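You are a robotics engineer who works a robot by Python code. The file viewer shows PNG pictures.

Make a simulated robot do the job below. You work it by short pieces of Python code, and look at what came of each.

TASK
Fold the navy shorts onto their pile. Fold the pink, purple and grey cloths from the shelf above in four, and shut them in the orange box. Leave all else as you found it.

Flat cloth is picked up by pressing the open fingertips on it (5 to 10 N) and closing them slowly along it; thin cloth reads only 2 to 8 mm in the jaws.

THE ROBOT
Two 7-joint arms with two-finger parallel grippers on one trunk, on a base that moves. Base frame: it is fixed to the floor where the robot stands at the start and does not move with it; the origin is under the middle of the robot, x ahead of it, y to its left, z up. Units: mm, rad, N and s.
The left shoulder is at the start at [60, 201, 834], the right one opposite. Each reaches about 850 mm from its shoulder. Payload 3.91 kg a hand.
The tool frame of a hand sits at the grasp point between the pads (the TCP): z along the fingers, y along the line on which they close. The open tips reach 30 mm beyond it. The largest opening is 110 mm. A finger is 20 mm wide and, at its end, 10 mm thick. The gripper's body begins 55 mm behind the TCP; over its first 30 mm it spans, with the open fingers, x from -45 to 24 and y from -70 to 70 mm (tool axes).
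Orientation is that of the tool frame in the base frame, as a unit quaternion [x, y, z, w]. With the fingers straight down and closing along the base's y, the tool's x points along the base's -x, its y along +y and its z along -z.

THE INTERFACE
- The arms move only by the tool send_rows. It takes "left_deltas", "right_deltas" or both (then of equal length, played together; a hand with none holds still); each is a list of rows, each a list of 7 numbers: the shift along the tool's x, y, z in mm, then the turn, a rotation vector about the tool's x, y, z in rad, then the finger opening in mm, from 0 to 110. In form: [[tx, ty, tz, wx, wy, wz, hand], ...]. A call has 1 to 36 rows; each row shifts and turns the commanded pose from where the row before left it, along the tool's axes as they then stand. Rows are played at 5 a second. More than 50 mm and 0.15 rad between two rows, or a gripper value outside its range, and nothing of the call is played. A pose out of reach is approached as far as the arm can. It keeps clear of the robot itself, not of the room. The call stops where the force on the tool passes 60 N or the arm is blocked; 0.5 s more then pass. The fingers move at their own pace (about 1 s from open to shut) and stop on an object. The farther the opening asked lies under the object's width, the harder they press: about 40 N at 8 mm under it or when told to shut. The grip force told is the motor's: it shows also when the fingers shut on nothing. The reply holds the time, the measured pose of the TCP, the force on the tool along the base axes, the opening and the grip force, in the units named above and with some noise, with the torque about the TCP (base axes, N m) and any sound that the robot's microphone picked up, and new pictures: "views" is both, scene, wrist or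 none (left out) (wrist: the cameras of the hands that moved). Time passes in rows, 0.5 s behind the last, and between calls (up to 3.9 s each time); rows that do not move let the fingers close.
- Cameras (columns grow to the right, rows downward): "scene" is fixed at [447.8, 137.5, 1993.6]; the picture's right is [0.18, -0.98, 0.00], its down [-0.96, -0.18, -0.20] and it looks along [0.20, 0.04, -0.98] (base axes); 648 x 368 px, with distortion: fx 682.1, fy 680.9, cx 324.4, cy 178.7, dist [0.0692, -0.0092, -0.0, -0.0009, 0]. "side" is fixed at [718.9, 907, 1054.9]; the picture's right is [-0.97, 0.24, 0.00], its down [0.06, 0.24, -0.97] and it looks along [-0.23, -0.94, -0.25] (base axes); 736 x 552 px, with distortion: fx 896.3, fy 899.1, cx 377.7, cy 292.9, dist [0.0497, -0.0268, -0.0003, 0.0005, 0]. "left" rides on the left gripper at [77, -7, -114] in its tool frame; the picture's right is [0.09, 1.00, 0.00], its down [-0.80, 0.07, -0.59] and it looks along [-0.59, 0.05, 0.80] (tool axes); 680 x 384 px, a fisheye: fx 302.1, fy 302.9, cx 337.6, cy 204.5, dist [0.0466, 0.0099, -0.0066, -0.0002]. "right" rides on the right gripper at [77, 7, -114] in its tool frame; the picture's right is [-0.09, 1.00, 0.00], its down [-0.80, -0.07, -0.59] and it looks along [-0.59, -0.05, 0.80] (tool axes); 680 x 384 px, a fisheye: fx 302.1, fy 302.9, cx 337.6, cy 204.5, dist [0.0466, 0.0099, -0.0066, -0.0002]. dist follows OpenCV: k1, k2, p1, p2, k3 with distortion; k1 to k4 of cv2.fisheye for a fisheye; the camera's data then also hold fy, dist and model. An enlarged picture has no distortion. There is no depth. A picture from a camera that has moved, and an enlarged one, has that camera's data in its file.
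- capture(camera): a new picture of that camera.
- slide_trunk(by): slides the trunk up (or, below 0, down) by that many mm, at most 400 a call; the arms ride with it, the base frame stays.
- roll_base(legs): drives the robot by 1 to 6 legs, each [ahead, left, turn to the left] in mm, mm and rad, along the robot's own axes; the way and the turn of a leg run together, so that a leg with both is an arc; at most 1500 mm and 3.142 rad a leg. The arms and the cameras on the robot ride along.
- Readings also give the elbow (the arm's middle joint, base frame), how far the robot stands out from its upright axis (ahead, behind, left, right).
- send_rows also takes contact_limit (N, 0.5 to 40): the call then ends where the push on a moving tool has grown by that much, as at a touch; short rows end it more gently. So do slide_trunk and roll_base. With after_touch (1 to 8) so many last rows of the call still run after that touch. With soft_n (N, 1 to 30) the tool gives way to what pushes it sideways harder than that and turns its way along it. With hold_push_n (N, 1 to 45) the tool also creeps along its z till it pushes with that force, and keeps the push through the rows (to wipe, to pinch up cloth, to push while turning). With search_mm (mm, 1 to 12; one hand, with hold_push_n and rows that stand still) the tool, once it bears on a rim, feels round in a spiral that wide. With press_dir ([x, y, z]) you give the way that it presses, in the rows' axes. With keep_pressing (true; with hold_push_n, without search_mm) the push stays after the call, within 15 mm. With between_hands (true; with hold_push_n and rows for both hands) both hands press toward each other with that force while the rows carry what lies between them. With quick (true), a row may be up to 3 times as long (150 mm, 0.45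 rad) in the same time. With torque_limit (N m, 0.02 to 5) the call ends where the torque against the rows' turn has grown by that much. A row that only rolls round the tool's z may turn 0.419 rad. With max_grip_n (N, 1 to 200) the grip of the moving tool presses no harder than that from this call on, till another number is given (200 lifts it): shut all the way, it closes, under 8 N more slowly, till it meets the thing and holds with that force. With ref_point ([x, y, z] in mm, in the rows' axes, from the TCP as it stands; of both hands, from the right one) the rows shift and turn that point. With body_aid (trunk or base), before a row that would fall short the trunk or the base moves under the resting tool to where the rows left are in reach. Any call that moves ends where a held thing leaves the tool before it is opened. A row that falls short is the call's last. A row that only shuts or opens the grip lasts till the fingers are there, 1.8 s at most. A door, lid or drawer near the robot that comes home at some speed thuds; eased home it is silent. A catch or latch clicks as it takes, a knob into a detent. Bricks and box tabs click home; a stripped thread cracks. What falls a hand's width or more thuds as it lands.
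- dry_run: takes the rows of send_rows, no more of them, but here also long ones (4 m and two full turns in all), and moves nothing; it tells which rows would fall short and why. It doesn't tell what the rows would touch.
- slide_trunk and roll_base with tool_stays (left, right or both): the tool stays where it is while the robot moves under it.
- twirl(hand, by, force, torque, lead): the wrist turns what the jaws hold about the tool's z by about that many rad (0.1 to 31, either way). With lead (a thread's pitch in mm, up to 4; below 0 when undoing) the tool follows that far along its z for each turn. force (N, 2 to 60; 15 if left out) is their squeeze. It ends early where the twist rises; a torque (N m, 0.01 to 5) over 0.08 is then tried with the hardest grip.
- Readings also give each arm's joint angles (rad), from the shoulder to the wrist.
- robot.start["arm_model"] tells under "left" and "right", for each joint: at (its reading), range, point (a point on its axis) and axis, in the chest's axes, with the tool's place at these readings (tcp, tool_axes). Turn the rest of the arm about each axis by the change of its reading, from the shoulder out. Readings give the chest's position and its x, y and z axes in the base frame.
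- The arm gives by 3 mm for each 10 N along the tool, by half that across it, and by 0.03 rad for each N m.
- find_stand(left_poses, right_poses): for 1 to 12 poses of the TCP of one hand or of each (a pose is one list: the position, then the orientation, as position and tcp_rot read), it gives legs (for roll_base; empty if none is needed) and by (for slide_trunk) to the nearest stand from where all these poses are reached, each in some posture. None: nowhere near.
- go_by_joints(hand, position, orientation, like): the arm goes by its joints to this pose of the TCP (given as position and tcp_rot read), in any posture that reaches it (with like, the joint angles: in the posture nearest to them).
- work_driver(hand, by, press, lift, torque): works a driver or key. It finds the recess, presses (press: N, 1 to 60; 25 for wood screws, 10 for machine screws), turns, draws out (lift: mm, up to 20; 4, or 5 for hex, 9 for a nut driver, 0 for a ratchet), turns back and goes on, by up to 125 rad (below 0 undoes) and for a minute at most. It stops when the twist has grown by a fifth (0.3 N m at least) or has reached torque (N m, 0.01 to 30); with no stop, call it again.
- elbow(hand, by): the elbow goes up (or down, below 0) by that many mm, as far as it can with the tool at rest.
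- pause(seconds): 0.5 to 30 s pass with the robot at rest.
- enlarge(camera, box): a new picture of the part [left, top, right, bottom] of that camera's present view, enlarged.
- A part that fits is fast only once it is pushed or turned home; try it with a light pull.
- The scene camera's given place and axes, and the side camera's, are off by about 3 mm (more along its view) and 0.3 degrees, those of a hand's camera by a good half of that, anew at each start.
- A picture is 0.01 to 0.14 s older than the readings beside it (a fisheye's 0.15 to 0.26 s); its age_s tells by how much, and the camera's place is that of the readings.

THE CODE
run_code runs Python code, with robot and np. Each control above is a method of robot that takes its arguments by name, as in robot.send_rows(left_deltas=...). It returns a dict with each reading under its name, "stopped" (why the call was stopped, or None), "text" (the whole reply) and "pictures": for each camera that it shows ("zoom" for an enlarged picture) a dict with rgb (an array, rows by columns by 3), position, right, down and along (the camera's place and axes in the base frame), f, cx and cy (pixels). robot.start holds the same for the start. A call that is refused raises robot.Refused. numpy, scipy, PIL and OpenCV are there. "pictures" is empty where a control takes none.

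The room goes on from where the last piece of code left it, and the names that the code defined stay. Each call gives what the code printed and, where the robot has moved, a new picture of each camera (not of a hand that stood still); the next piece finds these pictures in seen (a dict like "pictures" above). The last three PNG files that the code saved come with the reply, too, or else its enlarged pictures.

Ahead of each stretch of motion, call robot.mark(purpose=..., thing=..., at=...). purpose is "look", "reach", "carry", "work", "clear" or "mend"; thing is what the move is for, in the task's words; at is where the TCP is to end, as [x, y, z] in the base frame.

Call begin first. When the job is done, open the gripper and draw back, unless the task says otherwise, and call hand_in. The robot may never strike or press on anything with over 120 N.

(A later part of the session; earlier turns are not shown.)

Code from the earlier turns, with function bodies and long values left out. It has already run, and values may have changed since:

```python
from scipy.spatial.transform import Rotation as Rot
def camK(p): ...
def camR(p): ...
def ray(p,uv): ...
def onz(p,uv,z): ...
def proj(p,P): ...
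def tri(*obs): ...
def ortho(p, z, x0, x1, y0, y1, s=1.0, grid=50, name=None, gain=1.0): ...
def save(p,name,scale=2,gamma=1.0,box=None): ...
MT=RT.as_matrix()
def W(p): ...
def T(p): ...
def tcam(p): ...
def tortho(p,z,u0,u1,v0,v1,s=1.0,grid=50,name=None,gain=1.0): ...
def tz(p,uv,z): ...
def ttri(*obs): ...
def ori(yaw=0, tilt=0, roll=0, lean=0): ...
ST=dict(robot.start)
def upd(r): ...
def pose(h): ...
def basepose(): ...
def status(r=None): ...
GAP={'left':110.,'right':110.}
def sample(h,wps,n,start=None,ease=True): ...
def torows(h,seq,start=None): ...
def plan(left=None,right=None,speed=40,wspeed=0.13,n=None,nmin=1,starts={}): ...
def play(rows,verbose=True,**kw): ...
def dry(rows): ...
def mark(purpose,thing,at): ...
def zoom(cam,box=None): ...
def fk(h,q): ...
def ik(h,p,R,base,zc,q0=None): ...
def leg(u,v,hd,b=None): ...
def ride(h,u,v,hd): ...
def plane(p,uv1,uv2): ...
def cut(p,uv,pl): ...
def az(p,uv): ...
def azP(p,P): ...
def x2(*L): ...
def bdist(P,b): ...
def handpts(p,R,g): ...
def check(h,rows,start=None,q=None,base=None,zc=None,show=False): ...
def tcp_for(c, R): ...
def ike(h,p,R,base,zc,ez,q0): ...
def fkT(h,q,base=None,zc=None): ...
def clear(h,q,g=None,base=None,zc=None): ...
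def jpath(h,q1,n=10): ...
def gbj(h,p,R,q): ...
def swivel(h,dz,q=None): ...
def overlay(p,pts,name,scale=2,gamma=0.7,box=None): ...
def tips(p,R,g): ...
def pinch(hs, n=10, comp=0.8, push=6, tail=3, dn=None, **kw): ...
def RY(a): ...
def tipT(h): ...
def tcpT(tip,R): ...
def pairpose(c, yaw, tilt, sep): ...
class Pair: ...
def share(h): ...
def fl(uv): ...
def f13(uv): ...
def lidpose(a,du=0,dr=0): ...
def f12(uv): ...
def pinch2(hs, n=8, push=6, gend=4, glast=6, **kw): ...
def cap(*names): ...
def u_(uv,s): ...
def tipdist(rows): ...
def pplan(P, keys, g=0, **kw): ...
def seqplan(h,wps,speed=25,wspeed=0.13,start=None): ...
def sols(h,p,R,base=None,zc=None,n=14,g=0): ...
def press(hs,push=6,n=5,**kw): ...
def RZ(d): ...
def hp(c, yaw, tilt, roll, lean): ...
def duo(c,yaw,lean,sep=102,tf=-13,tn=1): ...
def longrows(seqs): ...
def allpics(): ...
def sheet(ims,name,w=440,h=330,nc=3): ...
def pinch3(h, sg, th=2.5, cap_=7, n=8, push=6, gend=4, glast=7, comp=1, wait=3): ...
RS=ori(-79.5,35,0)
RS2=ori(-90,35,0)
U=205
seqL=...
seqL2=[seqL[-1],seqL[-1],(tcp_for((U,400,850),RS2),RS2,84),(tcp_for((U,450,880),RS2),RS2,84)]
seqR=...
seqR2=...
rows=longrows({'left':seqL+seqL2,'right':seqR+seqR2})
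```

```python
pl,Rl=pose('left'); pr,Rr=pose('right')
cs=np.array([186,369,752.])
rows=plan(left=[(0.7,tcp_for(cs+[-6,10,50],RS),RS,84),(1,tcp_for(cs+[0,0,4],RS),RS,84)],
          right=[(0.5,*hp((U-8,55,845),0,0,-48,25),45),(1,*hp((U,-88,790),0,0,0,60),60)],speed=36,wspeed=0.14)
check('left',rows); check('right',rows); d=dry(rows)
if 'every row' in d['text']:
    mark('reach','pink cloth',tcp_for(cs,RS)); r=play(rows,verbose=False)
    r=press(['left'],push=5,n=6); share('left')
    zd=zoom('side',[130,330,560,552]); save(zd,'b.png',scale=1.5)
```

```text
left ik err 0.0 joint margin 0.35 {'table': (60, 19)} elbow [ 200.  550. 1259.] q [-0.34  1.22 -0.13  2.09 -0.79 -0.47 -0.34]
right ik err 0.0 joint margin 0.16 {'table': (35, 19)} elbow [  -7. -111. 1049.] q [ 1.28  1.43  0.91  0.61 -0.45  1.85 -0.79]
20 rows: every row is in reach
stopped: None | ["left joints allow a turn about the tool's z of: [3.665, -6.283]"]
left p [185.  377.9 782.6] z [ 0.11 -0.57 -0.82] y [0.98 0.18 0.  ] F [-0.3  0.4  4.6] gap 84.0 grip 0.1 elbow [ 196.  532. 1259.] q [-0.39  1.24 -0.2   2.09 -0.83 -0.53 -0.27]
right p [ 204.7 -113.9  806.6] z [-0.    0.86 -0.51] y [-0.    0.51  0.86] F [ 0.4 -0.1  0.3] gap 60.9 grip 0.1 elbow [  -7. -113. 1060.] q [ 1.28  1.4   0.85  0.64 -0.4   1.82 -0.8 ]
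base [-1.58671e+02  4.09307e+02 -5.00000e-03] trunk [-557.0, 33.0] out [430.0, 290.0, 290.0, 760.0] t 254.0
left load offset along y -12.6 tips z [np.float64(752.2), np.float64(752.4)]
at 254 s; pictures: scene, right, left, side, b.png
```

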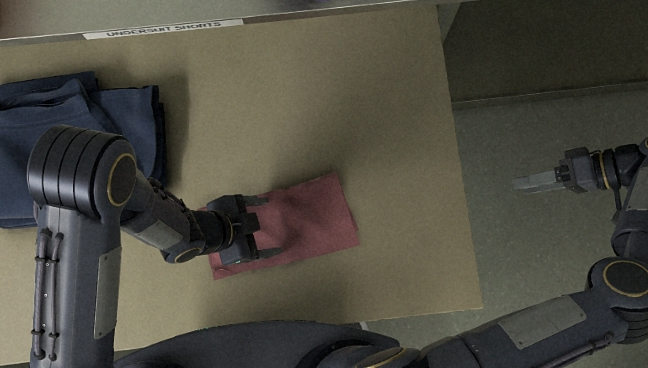

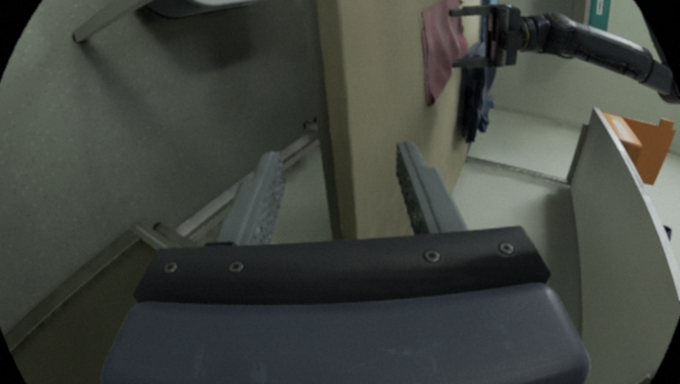

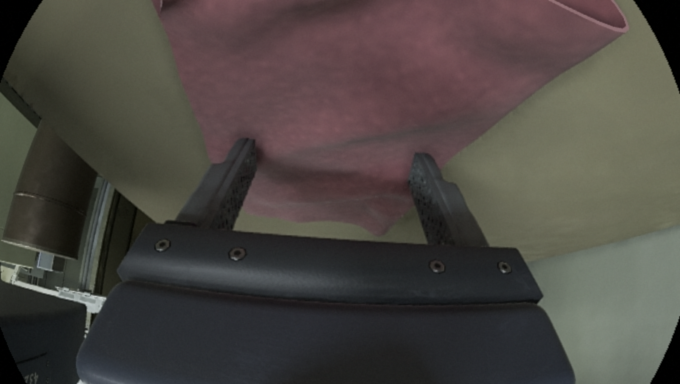

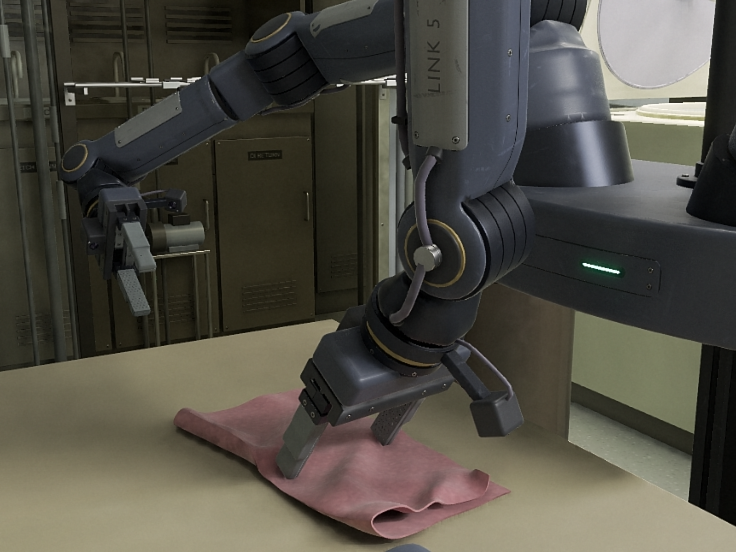

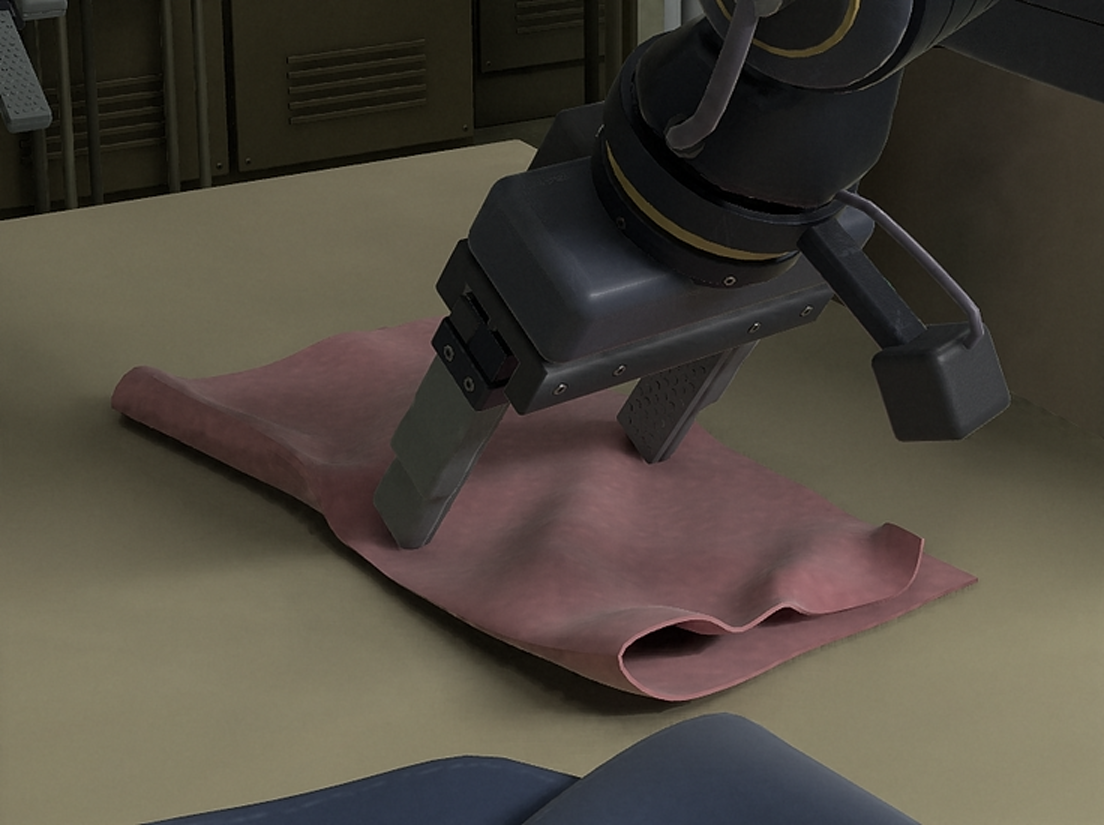

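```python
pl,Rl=pose('left')
R1=RZ(-10.5)*Rl; p1=tcp_for((205,112,752),R1); p1[2]=pl[2]
rows=plan(left=[(1,p1,R1,84)],speed=20)
d=dry(rows); mark('work','pink cloth',p1)
r=play(rows,hold_push_n=5,press_dir=[float(x) for x in Rl.inv().apply([0,0,-1])],keep_pressing=True); share('left')
zs=zoom('scene',[300,130,520,280]); tortho(zs,753,80,330,-100,290,s=2.6,name='a.png',gain=1.4)
zr=zoom('right',[220,0,520,260]); save(zr,'b.png',scale=1.3,gamma=0.6)
```

```text
15 rows: every row is in reach
stopped: None | ["left joints allow a turn about the tool's z of: [3.142, -5.061]"]
left p [205.7 121.9 782.5] z [ 0.   -0.57 -0.82] y [ 1.  0. -0.] F [-0.6  1.7  4.9] gap 84.0 grip 0.0 elbow [ 194.  454. 1179.] q [-0.52  1.54  0.34  1.37 -0.87  0.14 -0.2 ]
right p [ 204.7 -113.9  806.8] z [-0.    0.86 -0.51] y [-0.    0.51  0.86] F [ 0.6 -0.4  0.6] gap 60.9 grip 0.0 elbow [  -8. -113. 1060.] q [ 1.28  1.39  0.85  0.65 -0.4   1.82 -0.8 ]
base [-1.58671e+02  4.09307e+02 -5.00000e-03] trunk [-557.0, 33.0] out [420.0, 290.0, 290.0, 760.0] t 257.4
left load offset along y -10.1 tips z [np.float64(752.2), np.float64(752.1)]
at 258 s; pictures: scene, left, side, a.png, b.png
```

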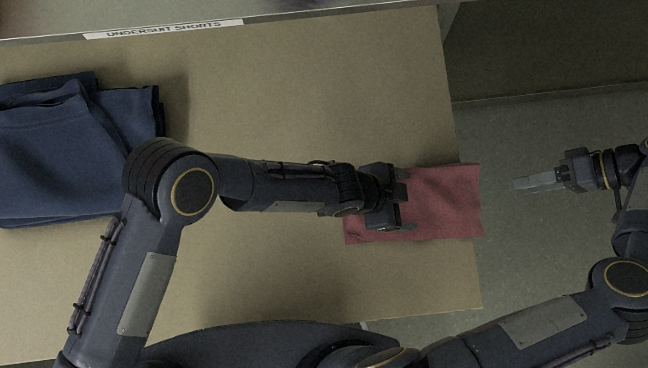

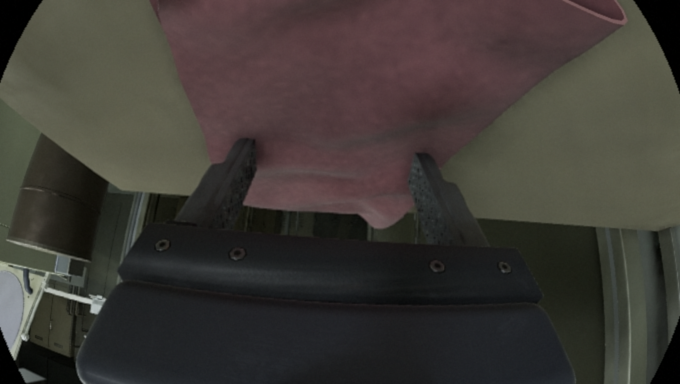

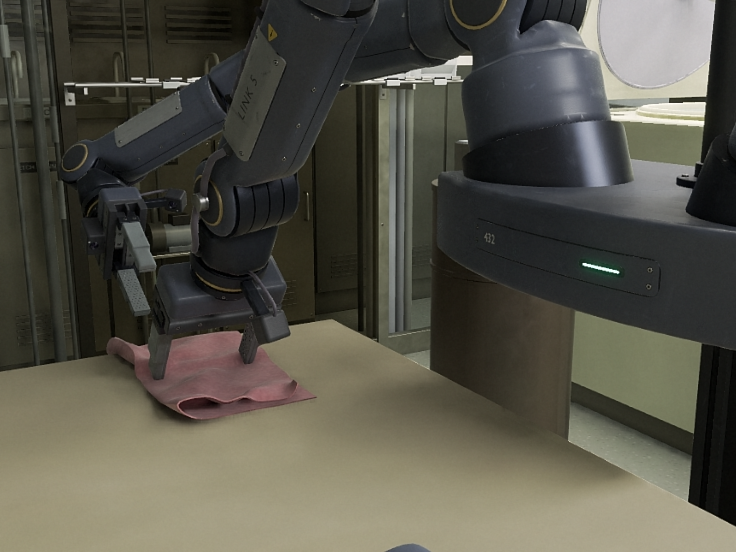

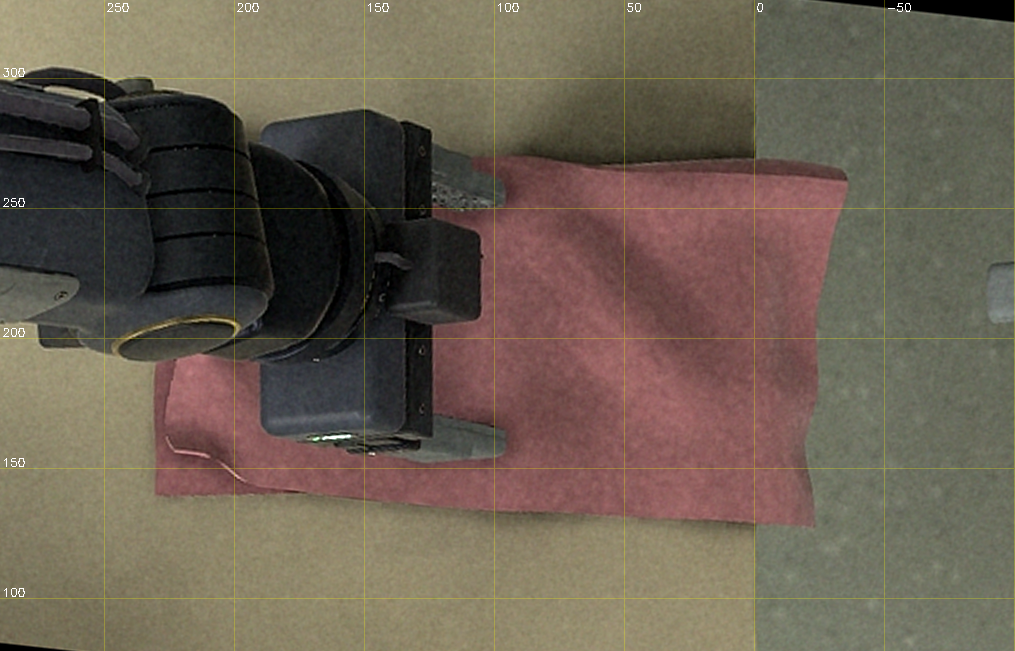

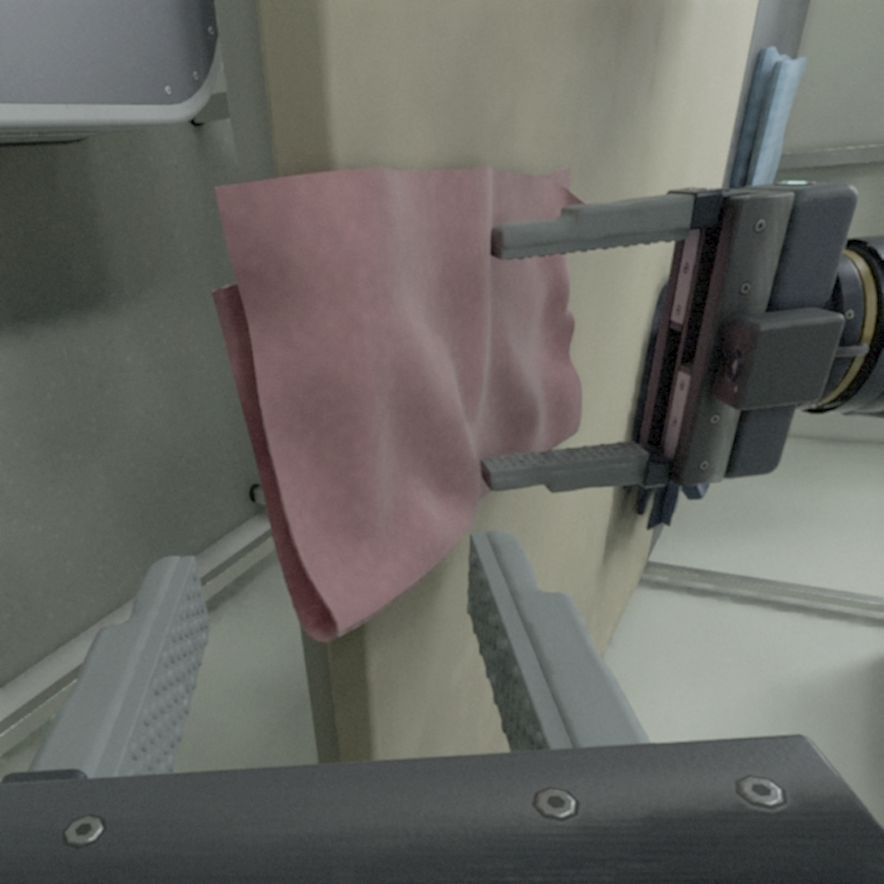

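```python
def spx(p,u,v,z=753): return proj(tcam(p),np.array([[u,v,z]],float))[0]
def tri2(pa,uva,pb,poly):
    # ray of pa against a polyline in pb: the closest pair
    best=None
    poly=np.array(poly,float)
    for i in range(len(poly)-1):
        for f in np.linspace(0,1,15):
            uv=poly[i]*(1-f)+poly[i+1]*f
            A=np.zeros((3,3)); b=np.zeros(3); L=[]
            for p,w in((pa,uva),(pb,uv)):
                x0=tz(p,[w],700)[0]; x1=tz(p,[w],760)[0]; d=(x1-x0)/np.linalg.norm(x1-x0); M=np.eye(3)-np.outer(d,d); A+=M; b+=M@x0; L.append((M,x0))
            x=np.linalg.solve(A,b); e=sum(np.linalg.norm(M@(x-x0)) for M,x0 in L)
            if best is None or e<best[0]: best=(e,x)
    return best[1].round(1),round(best[0],1)
top=np.array([(217,187),(238,285),(258,400),(275,480),(300,555),(335,630)])/1.3
bot=np.array([(213,290),(235,385),(260,480),(285,570),(305,625)])/1.3
for u,v in[(128,-23),(160,-20),(185,-24),(205,-25),(230,-29),(260,-35)]:
    print(tri2(zs,spx(zs,u,v),zr,top),tri2(zs,spx(zs,u,v+2),zr,bot))
print(tz(zr,[np.array([340,400])/1.3,np.array([325,100])/1.3,np.array([368,700])/1.3],750))
```

```text
(array([130.5, -28.7, 730.1]), np.float64(0.6)) (array([142.1, -29.3, 722.7]), np.float64(22.2))
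(array([163.1, -25.6, 730.3]), np.float64(0.5)) (array([164.2, -25.7, 721.5]), np.float64(0.7))
(array([188.1, -28.8, 734. ]), np.float64(0.7)) (array([189.2, -28.6, 726.8]), np.float64(0.8))
(array([207.9, -29.3, 736.2]), np.float64(0.6)) (array([208.9, -28.8, 729.7]), np.float64(0.4))
(array([231.4, -31.3, 743.5]), np.float64(0.7)) (array([233. , -31.3, 735.5]), np.float64(0.4))
(array([259. , -33.9, 756.7]), np.float64(0.7)) (array([260.6, -34.5, 744.5]), np.float64(2.6))
[[188.2  -7.2 750. ]
 [113.4  -3.2 750. ]
 [314.2  -2.9 750. ]]
at 258 s; pictures: none, as the robot has not moved
```

```python
def lowtip(c,lean,g,yaw=0,tilt=0,roll=0):
    # pose whose lower finger's pad edge is at c
    p,R=hp(c,yaw,tilt,roll,lean); y=R.apply([0,1,0]); y=y*np.sign(y[2])
    return p+y*g/2,R
U=203; LN=71
pa,Ra=lowtip((U,-9,712),LN,64); pb,Rb=lowtip((U,-15,748),LN,3)
back=pa-Ra.apply([0,0,48])
rows=seqplan('right',[[(0.55,back,Ra,64),(1,pa,Ra,64)]],speed=18)
GAP0=GAP['right']; GAP['right']=64
r2=torows('right',[(pa+(pb-pa)*min(1,max(0,(i-0.5)/6)),Ra,max(0,64-64*(i+1)/6)) for i in range(7)]+[(pb,Ra,0)],start=(pa,Ra)); GAP['right']=GAP0
allr={'right':rows['right']+r2}
check('right',allr); d=dry(allr)
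if 'every row' in d['text']:
    mark('reach','pink cloth',pb); r=play(rows,contact_limit=6)
    zr=zoom('right',[220,0,520,260]); save(zr,'b.png',scale=1.3,gamma=0.6)
```

```text
right ik err 0.0 joint margin 0.09 {'table': (-32, 7)} elbow [ -10. -101. 1009.] q [ 1.3   1.55  0.86  0.71 -0.35  1.79 -0.8 ]
16 rows: every row is in reach
stopped: None | ["right joints allow a turn about the tool's z of: [4.189, -2.443]"]
left p [205.7 121.8 782.5] z [ 0.   -0.57 -0.82] y [ 1.  0. -0.] F [-0.6  1.3  4.8] gap 84.0 grip 0.0 elbow [ 194.  454. 1179.] q [-0.52  1.54  0.33  1.37 -0.87  0.14 -0.2 ]
right p [203.1 -26.9 751.2] z [ 0.    0.95 -0.32] y [-0.    0.32  0.95] F [ 0.4 -0.1  0.4] gap 63.9 grip 0.0 elbow [ -18. -102. 1007.] q [ 1.32  1.56  0.88  0.78 -0.36  1.73 -0.78]
base [-1.58671e+02  4.09307e+02 -5.00000e-03] trunk [-557.0, 33.0] out [420.0, 290.0, 290.0, 680.0] t 262.2
at 262 s; pictures: scene, right, side, b.png
```

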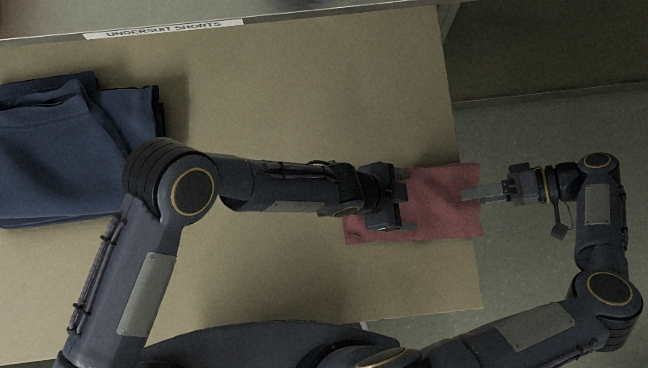

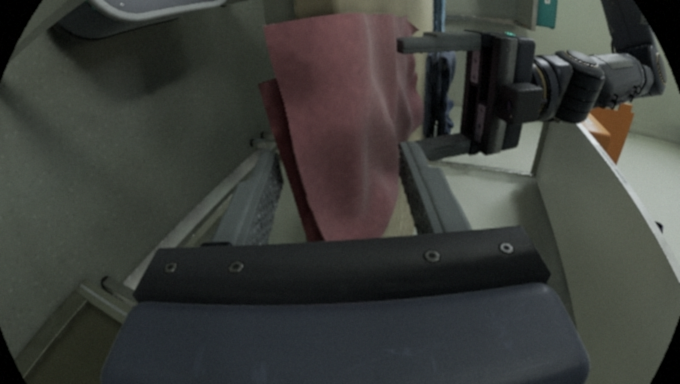

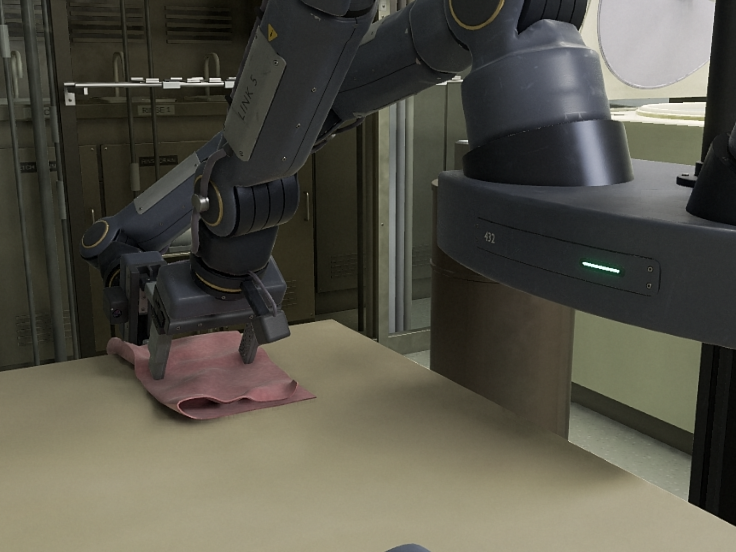

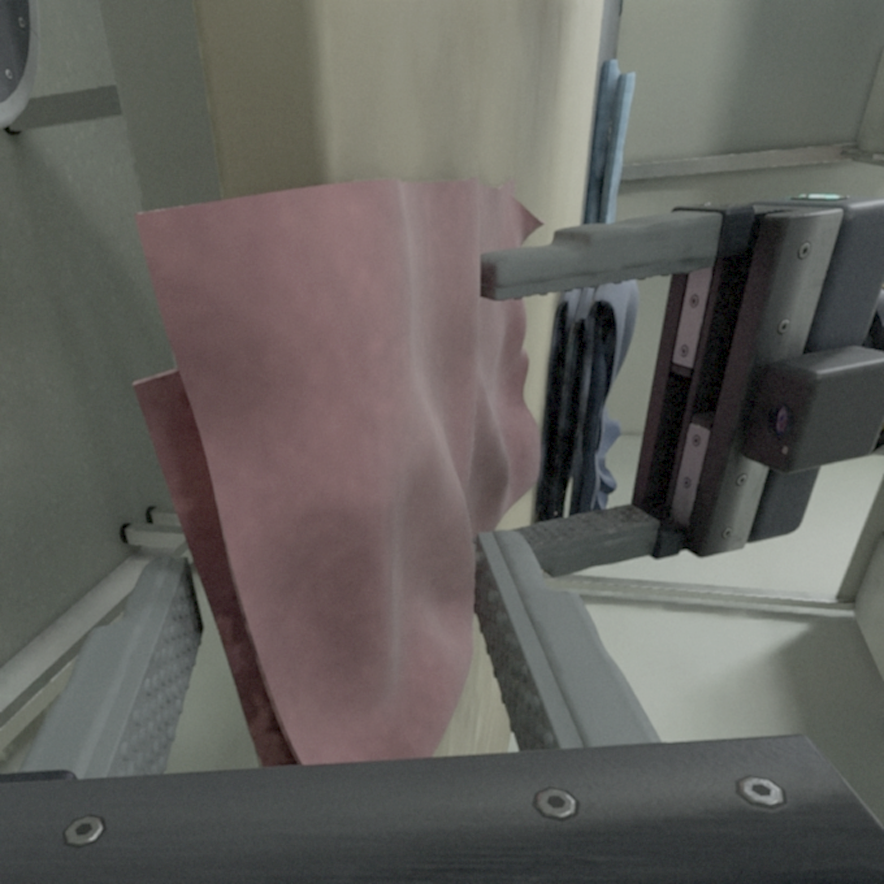

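```python
r2=torows('right',[(pa+(pb-pa)*min(1,max(0,(i-0.5)/6)),Ra,max(0,64-64*(i+1)/6)) for i in range(7)]+[(pb,Ra,0)])
mark('work','pink cloth',pb); r=play({'right':r2})
zr=zoom('right',[240,40,440,250]); save(zr,'b.png',scale=1.3,gamma=0.6)
zs=zoom('scene',[300,130,520,280]); tortho(zs,753,80,330,-100,290,s=2.6,name='a.png',gain=1.4)
```

```text
stopped: None | ["right joints allow a turn about the tool's z of: [4.189, -2.443]"]
left p [206.2 120.3 782.5] z [ 0.   -0.58 -0.82] y [ 1.    0.01 -0.  ] F [-0.2 -2.1  5.5] gap 84.0 grip 0.1 elbow [ 193.  453. 1178.] q [-0.52  1.55  0.34  1.36 -0.87  0.14 -0.2 ]
right p [203.7 -40.9 762. ] z [-0.    0.95 -0.31] y [-0.    0.31  0.95] F [0.6 5.6 7.9] gap 3.4 grip 40.6 elbow [ -13. -102. 1009.] q [ 1.3   1.55  0.88  0.72 -0.35  1.8  -0.78]
base [-1.58671e+02  4.09307e+02 -5.00000e-03] trunk [-557.0, 33.0] out [430.0, 290.0, 300.0, 690.0] t 264.1
at 264 s; pictures: scene, right, side, b.png, a.png
```

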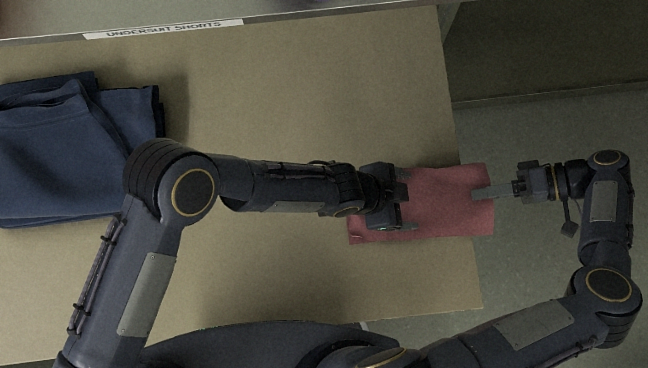

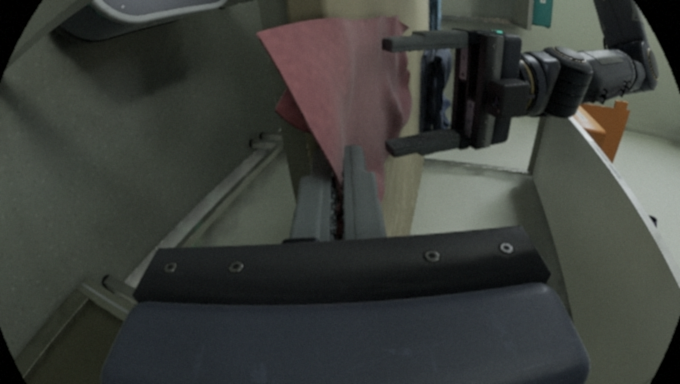

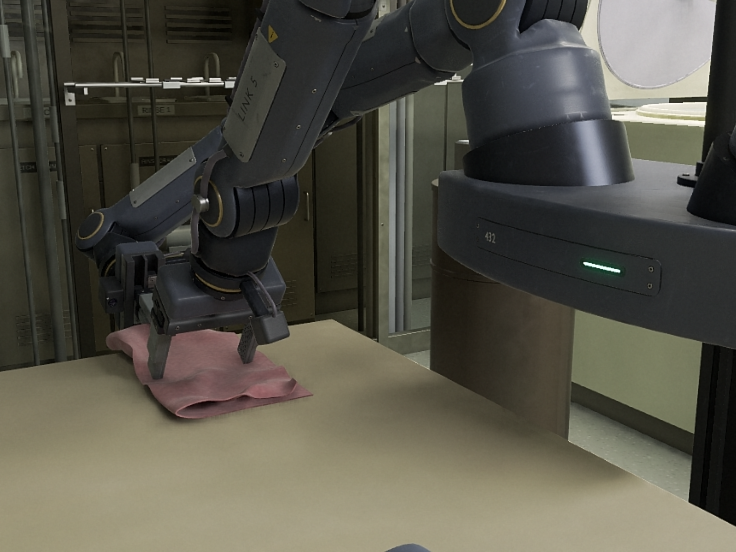

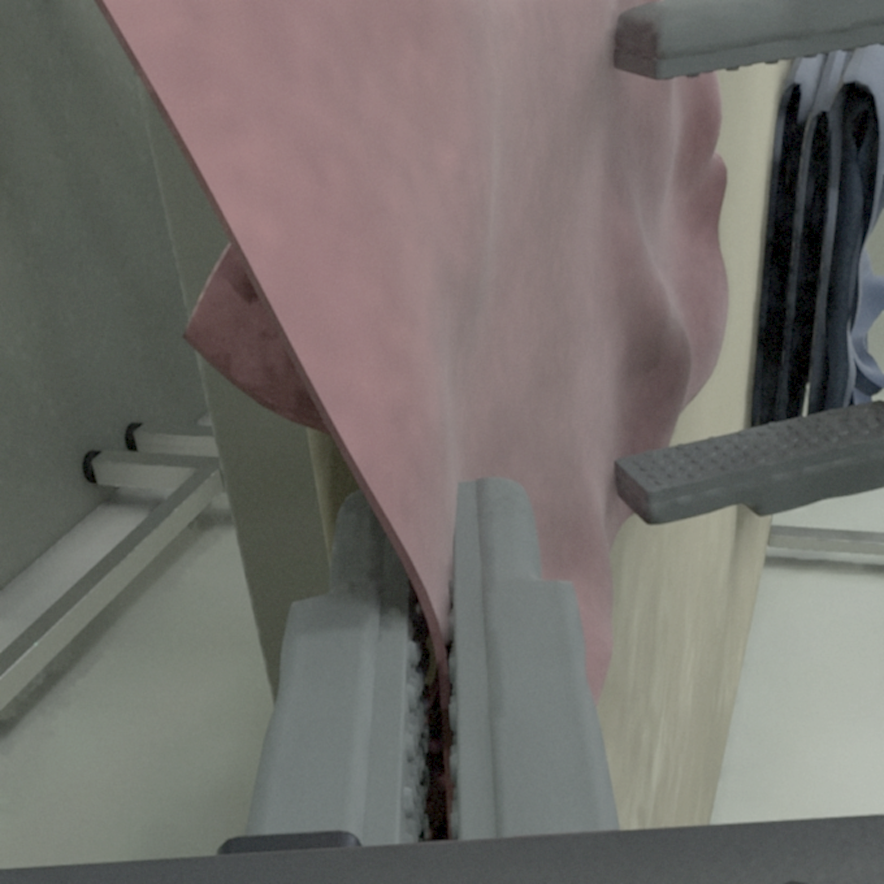

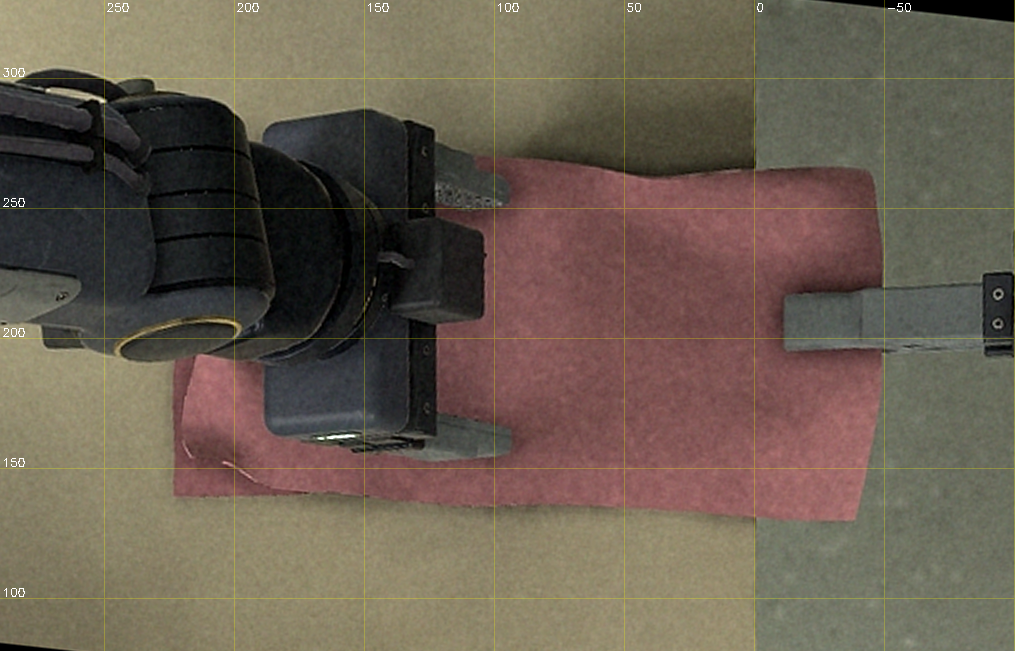

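```python
for uv in [(185,335),(320,428),(228,245)]:
    print([cut(zr,[np.array(uv)/1.3],(np.array([1,0,0.]),u))[0] for u in (150,160,170,180,190)])
print(ST['right_moment'],np.array(ST['right_moment'])@MT)
z2=zoom('right',[280,100,380,240]); save(z2,'a.png',scale=1.3,gamma=0.45)
z3=zoom('left',[230,150,450,250]); save(z3,'b.png',scale=1.3,gamma=0.55)
z4=zoom('side',[80,280,220,400]); save(z4,'c.png',scale=1.3,gamma=0.6)
```

```text
[array([150., -82., 763.]), array([160., -54., 746.]), array([170., -26., 729.]), array([180.,   2., 712.]), array([190.,  29., 695.])]
[array([150., -95., 778.]), array([160., -73., 767.]), array([170., -51., 757.]), array([180., -29., 746.]), array([190.,  -7., 735.])]
[array([150., -61., 756.]), array([160., -25., 736.]), array([170.,  12., 716.]), array([180.,  48., 696.]), array([190.,  85., 676.])]
[0.3, 0.18, -0.02] [ 0.33924593  0.0855114  -0.02      ]
at 264 s; pictures: a.png, b.png, c.png
```

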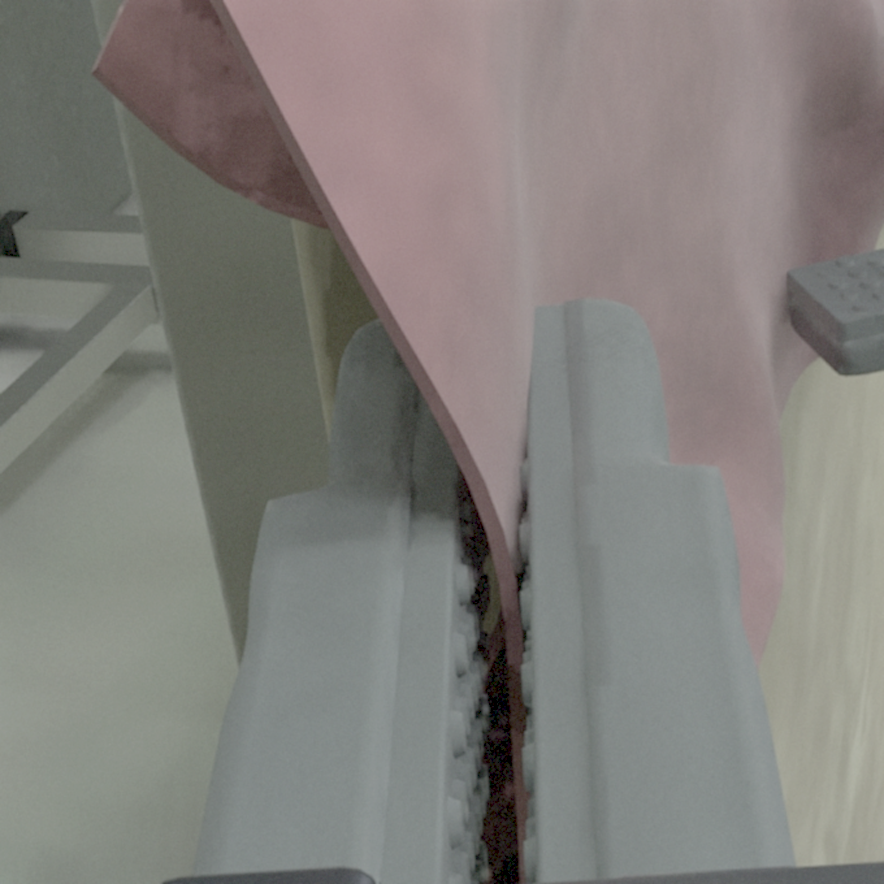

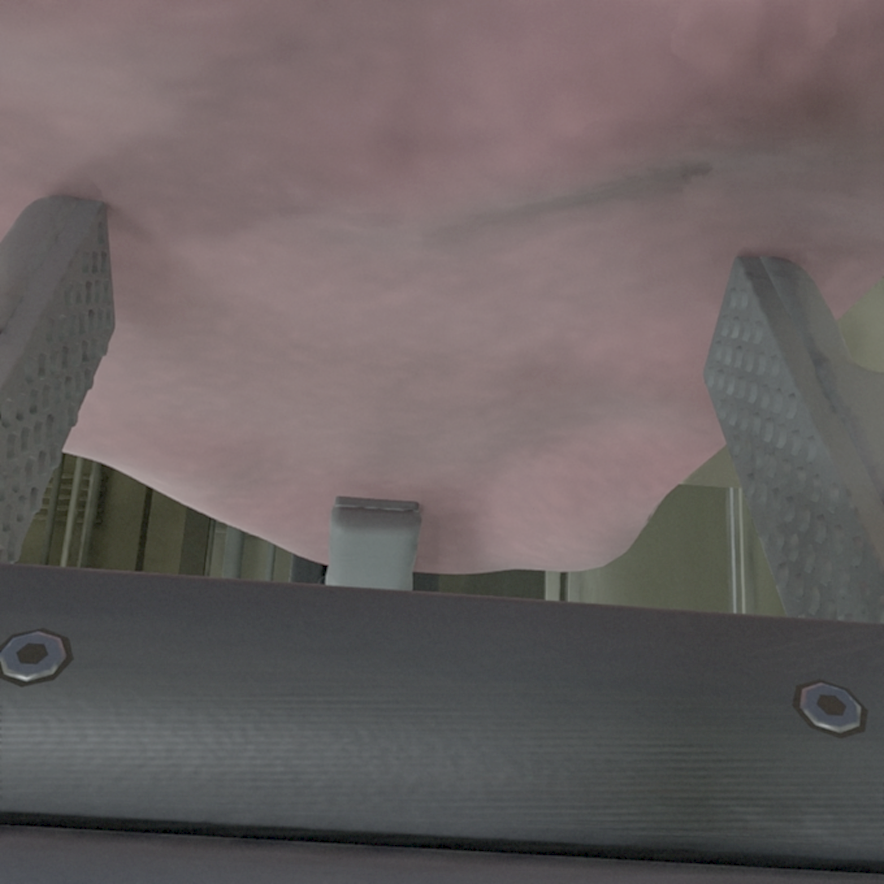

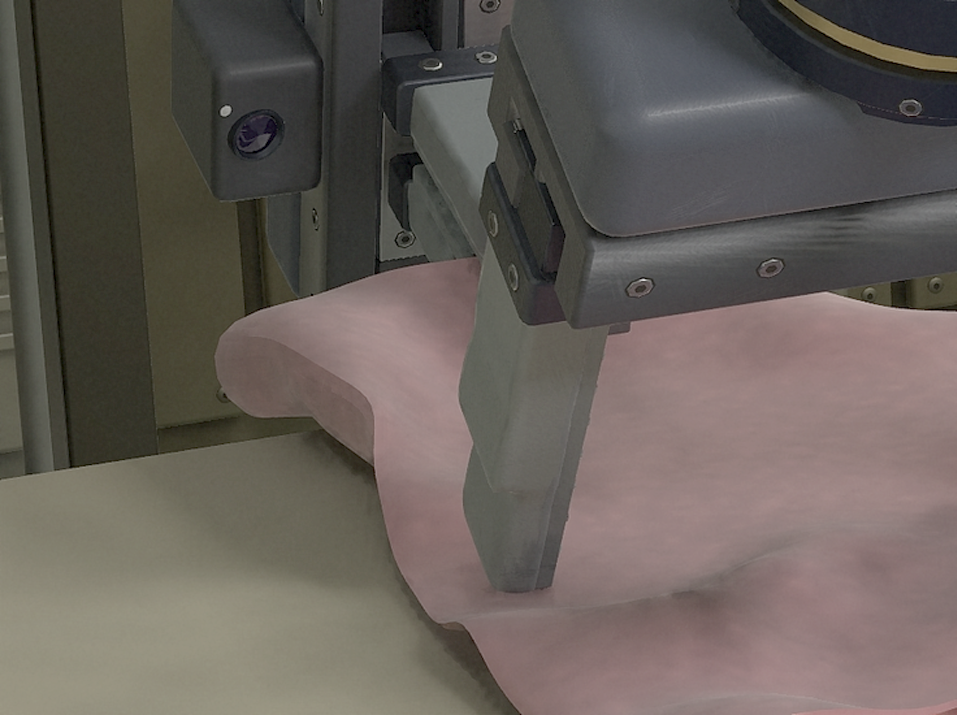

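```python
ks=[(0.18,*hp((U,-4,782),0,0,0,64),0),(0.42,*hp((U,13,820),0,0,0,50),0),(0.72,*hp((U,45,850),0,0,0,28),0),(1,*hp((U,80,862),0,0,0,5),0)]
rows=plan(right=ks,speed=22,wspeed=0.11)
check('right',rows); d=dry(rows)
if 'every row' in d['text']:
    mark('work','pink cloth',ks[-1][1]); r=play(rows)
    zr=zoom('right',[200,0,520,260]); save(zr,'b.png',scale=1.3,gamma=0.6)
    z4=zoom('side',[80,240,340,440]); save(z4,'c.png',scale=1.3,gamma=0.6)
```

```text
right ik err 0.0 joint margin 0.24 {'table': (-17, 0)} elbow [   8.  -38. 1320.] q [ 0.96  0.61  0.65  2.05 -0.99  0.74  0.38]
15 rows: every row is in reach
stopped: None | ["right joints allow a turn about the tool's z of: [4.363, -3.491]"]
left p [206.2 121.1 782.6] z [ 0.   -0.58 -0.82] y [1.   0.01 0.  ] F [-0.8  0.1  5. ] gap 84.0 grip 0.2 elbow [ 193.  453. 1179.] q [-0.52  1.55  0.33  1.36 -0.87  0.14 -0.2 ]
right p [203.5  76.9 887.7] z [ 0.    0.07 -1.  ] y [0.   1.   0.07] F [ 0.1 -0.1 -0.6] gap 3.1 grip 40.5 elbow [  12.  -33. 1322.] q [ 0.92  0.61  0.61  2.06 -1.    0.71  0.4 ]
base [-1.58671e+02  4.09307e+02 -5.00000e-03] trunk [-557.0, 33.0] out [430.0, 290.0, 300.0, 520.0] t 267.7
at 268 s; pictures: scene, right, side, b.png, c.png
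```

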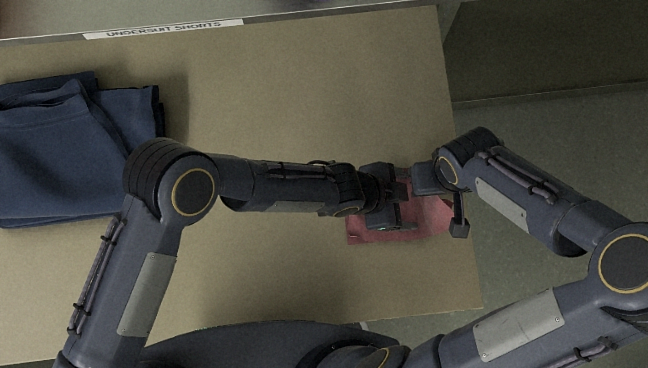

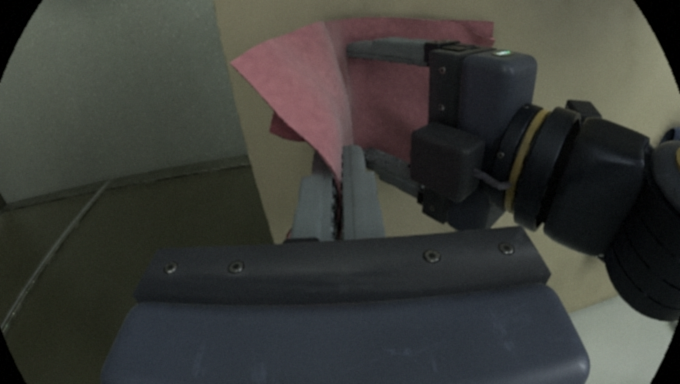

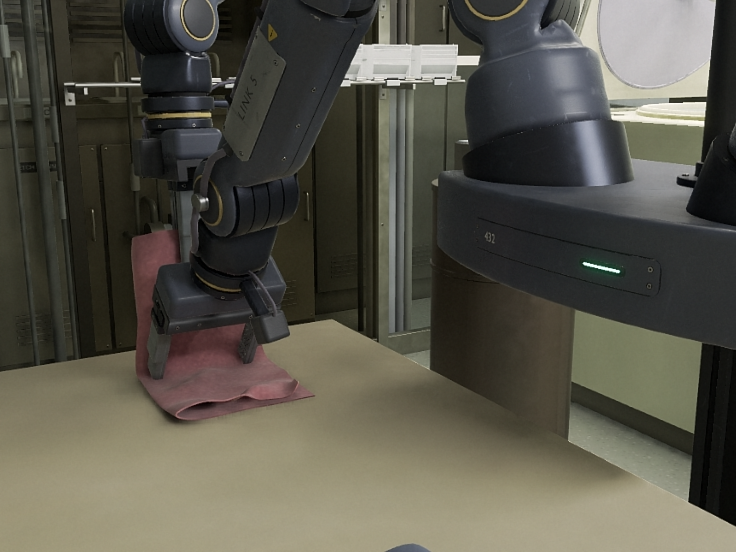

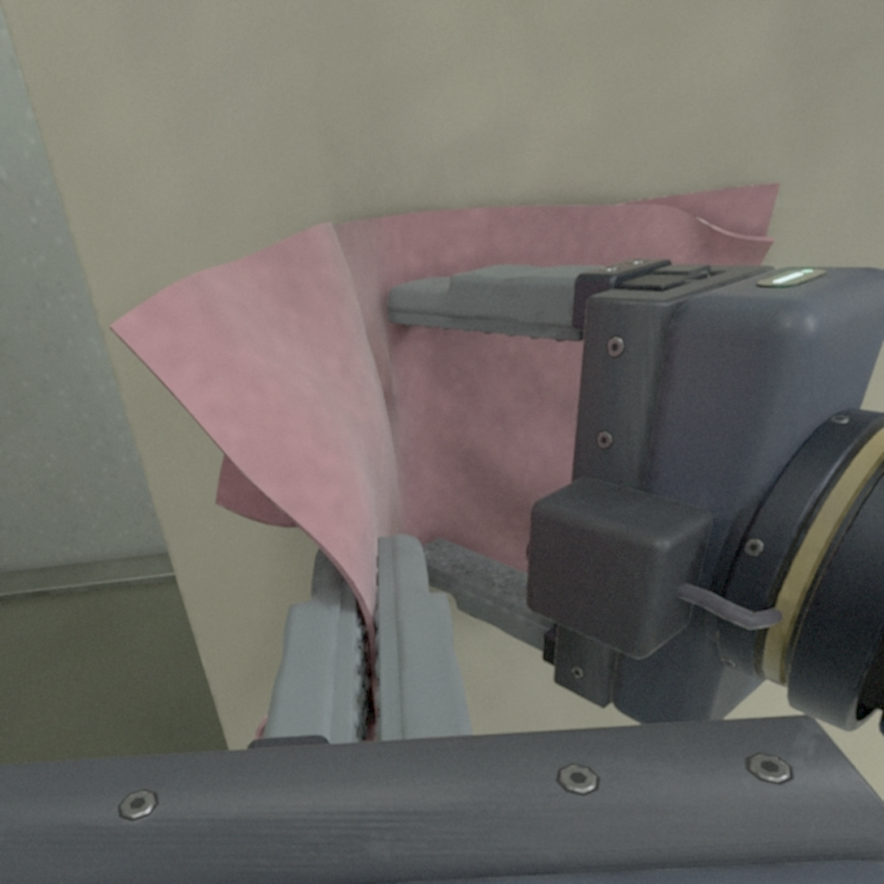

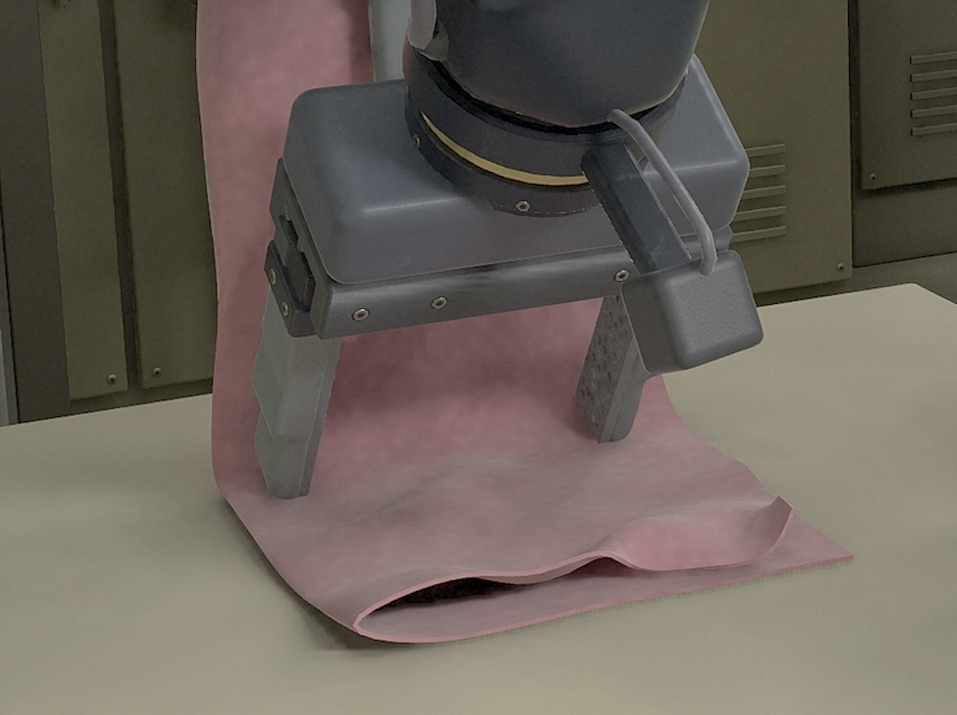

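```python
def armgap(rows,verbose=True):
    # least distance between the two arms (spheres), row by row
    n=max(len(v) for v in rows.values()); S={}
    for h in('left','right'):
        p,R=pose(h); q=np.array(ST[h+'_joint angles']); out=[]; g=GAP[h]
        for i in range(n):
            if h in rows and i<len(rows[h]):
                r_=rows[h][i]; p=p+R.apply(r_[:3]); R=R*Rot.from_rotvec(r_[3:6]); g=r_[6]
            q,e_,pts=ik(h,p,R,basepose(),ST['chest position'][2],q)
            s_=np.linspace(0,1,8)[:,None]
            A=np.r_[pts[3]+(pts[5]-pts[3])*s_,pts[5]+(p+R.apply([0,0,-105])-pts[5])*s_]; ra=np.r_[np.full(8,55),np.linspace(60,40,8)]
            H=p+R.apply(np.array([[0,y,-72] for y in(-35,0,35)]+[[-27,0,-75],[90,0,-122]]+[[0,s*(g/2+5),z] for s in(-1,1) for z in(25,0,-25,-50)],float)); rh=np.r_[[30]*3,26,26,[11]*8]
            out.append((np.r_[A,H],np.r_[ra,rh]))
        S[h]=out
    dd=[(np.linalg.norm(a[0][:,None]-b[0][None],axis=2)-a[1][:,None]-b[1][None]).min() for a,b in zip(S['left'],S['right'])]
    if verbose: print('arm gap',np.round(dd))
    return min(dd)
pl,Rl=pose('left'); pr,Rr=pose('right')
ks=[(0.2,pr+[0,3,2],Rr,0),(0.45,*hp((U,122,852),0,0,0,-12),0),(0.68,*hp((U,158,828),0,0,0,-31),0),(0.87,*hp((U,180,794),0,0,0,-42),0),(1,*hp((U,185,772),0,0,0,-45),0)]
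kl=[(0.12,pl+[0,20,24],Rl,84),(0.5,pl+[0,215,85],Rl,84),(0.9,pl+[0,385,105],Rl,84),(1,pl+[0,400,107],Rl,84)]
rows=plan(left=kl,right=ks,speed=42,wspeed=0.11,nmin=15)
check('right',rows); check('left',rows); d=dry(rows); m=armgap(rows)
if 'every row' in d['text'] and m>0:
    mark('work','pink cloth',ks[-1][1]); r=play(rows)
    zr=zoom('right',[150,0,520,260]); save(zr,'b.png',scale=1.3,gamma=0.6)
    z4=zoom('side',[80,280,340,470]); save(z4,'c.png',scale=1.3,gamma=0.6)
    zs=zoom('scene',[300,130,520,280]); tortho(zs,753,80,330,-100,290,s=2.6,name='a.png',gain=1.4)
```

```text
right ik err 0.0 joint margin 0.49 {'table': (44, 16)} elbow [ 226.  177. 1196.] q [-0.    1.31  0.26  1.9  -1.52  1.38  1.65]
left ik err 0.0 joint margin 0.5 {'table': (61, 0)} elbow [  87.  864. 1238.] q [ 0.82  0.93  0.81  2.15 -0.88  0.47 -0.97]
17 rows: every row is in reach
arm gap [ 24.  33.  41.  49.  58.  71.  86. 103. 115. 106.  98.  96.  96.  97.
 102. 106. 104.]
stopped: None | ["left joints allow a turn about the tool's z of: [2.269, -5.76]", "right joints allow a turn about the tool's z of: [1.396, -4.538]"]
left p [206.6 520.8 889.2] z [ 0.   -0.57 -0.82] y [1.   0.01 0.  ] F [-0.4  0.2  0. ] gap 84.0 grip 0.1 elbow [  86.  863. 1240.] q [ 0.82  0.92  0.81  2.15 -0.88  0.47 -0.96]
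right p [201.4 206.9 792.3] z [ 0.   -0.71 -0.7 ] y [-0.    0.7  -0.71] F [-0.4  1.1  0.5] gap 3.1 grip 40.0 elbow [ 225.  183. 1199.] q [-0.03  1.31  0.24  1.91 -1.51  1.36  1.66]
base [-1.58671e+02  4.09307e+02 -5.00000e-03] trunk [-557.0, 33.0] out [450.0, 290.0, 540.0, 290.0] t 272.3
at 272 s; pictures: scene, right, left, side, b.png, c.png, a.png
```

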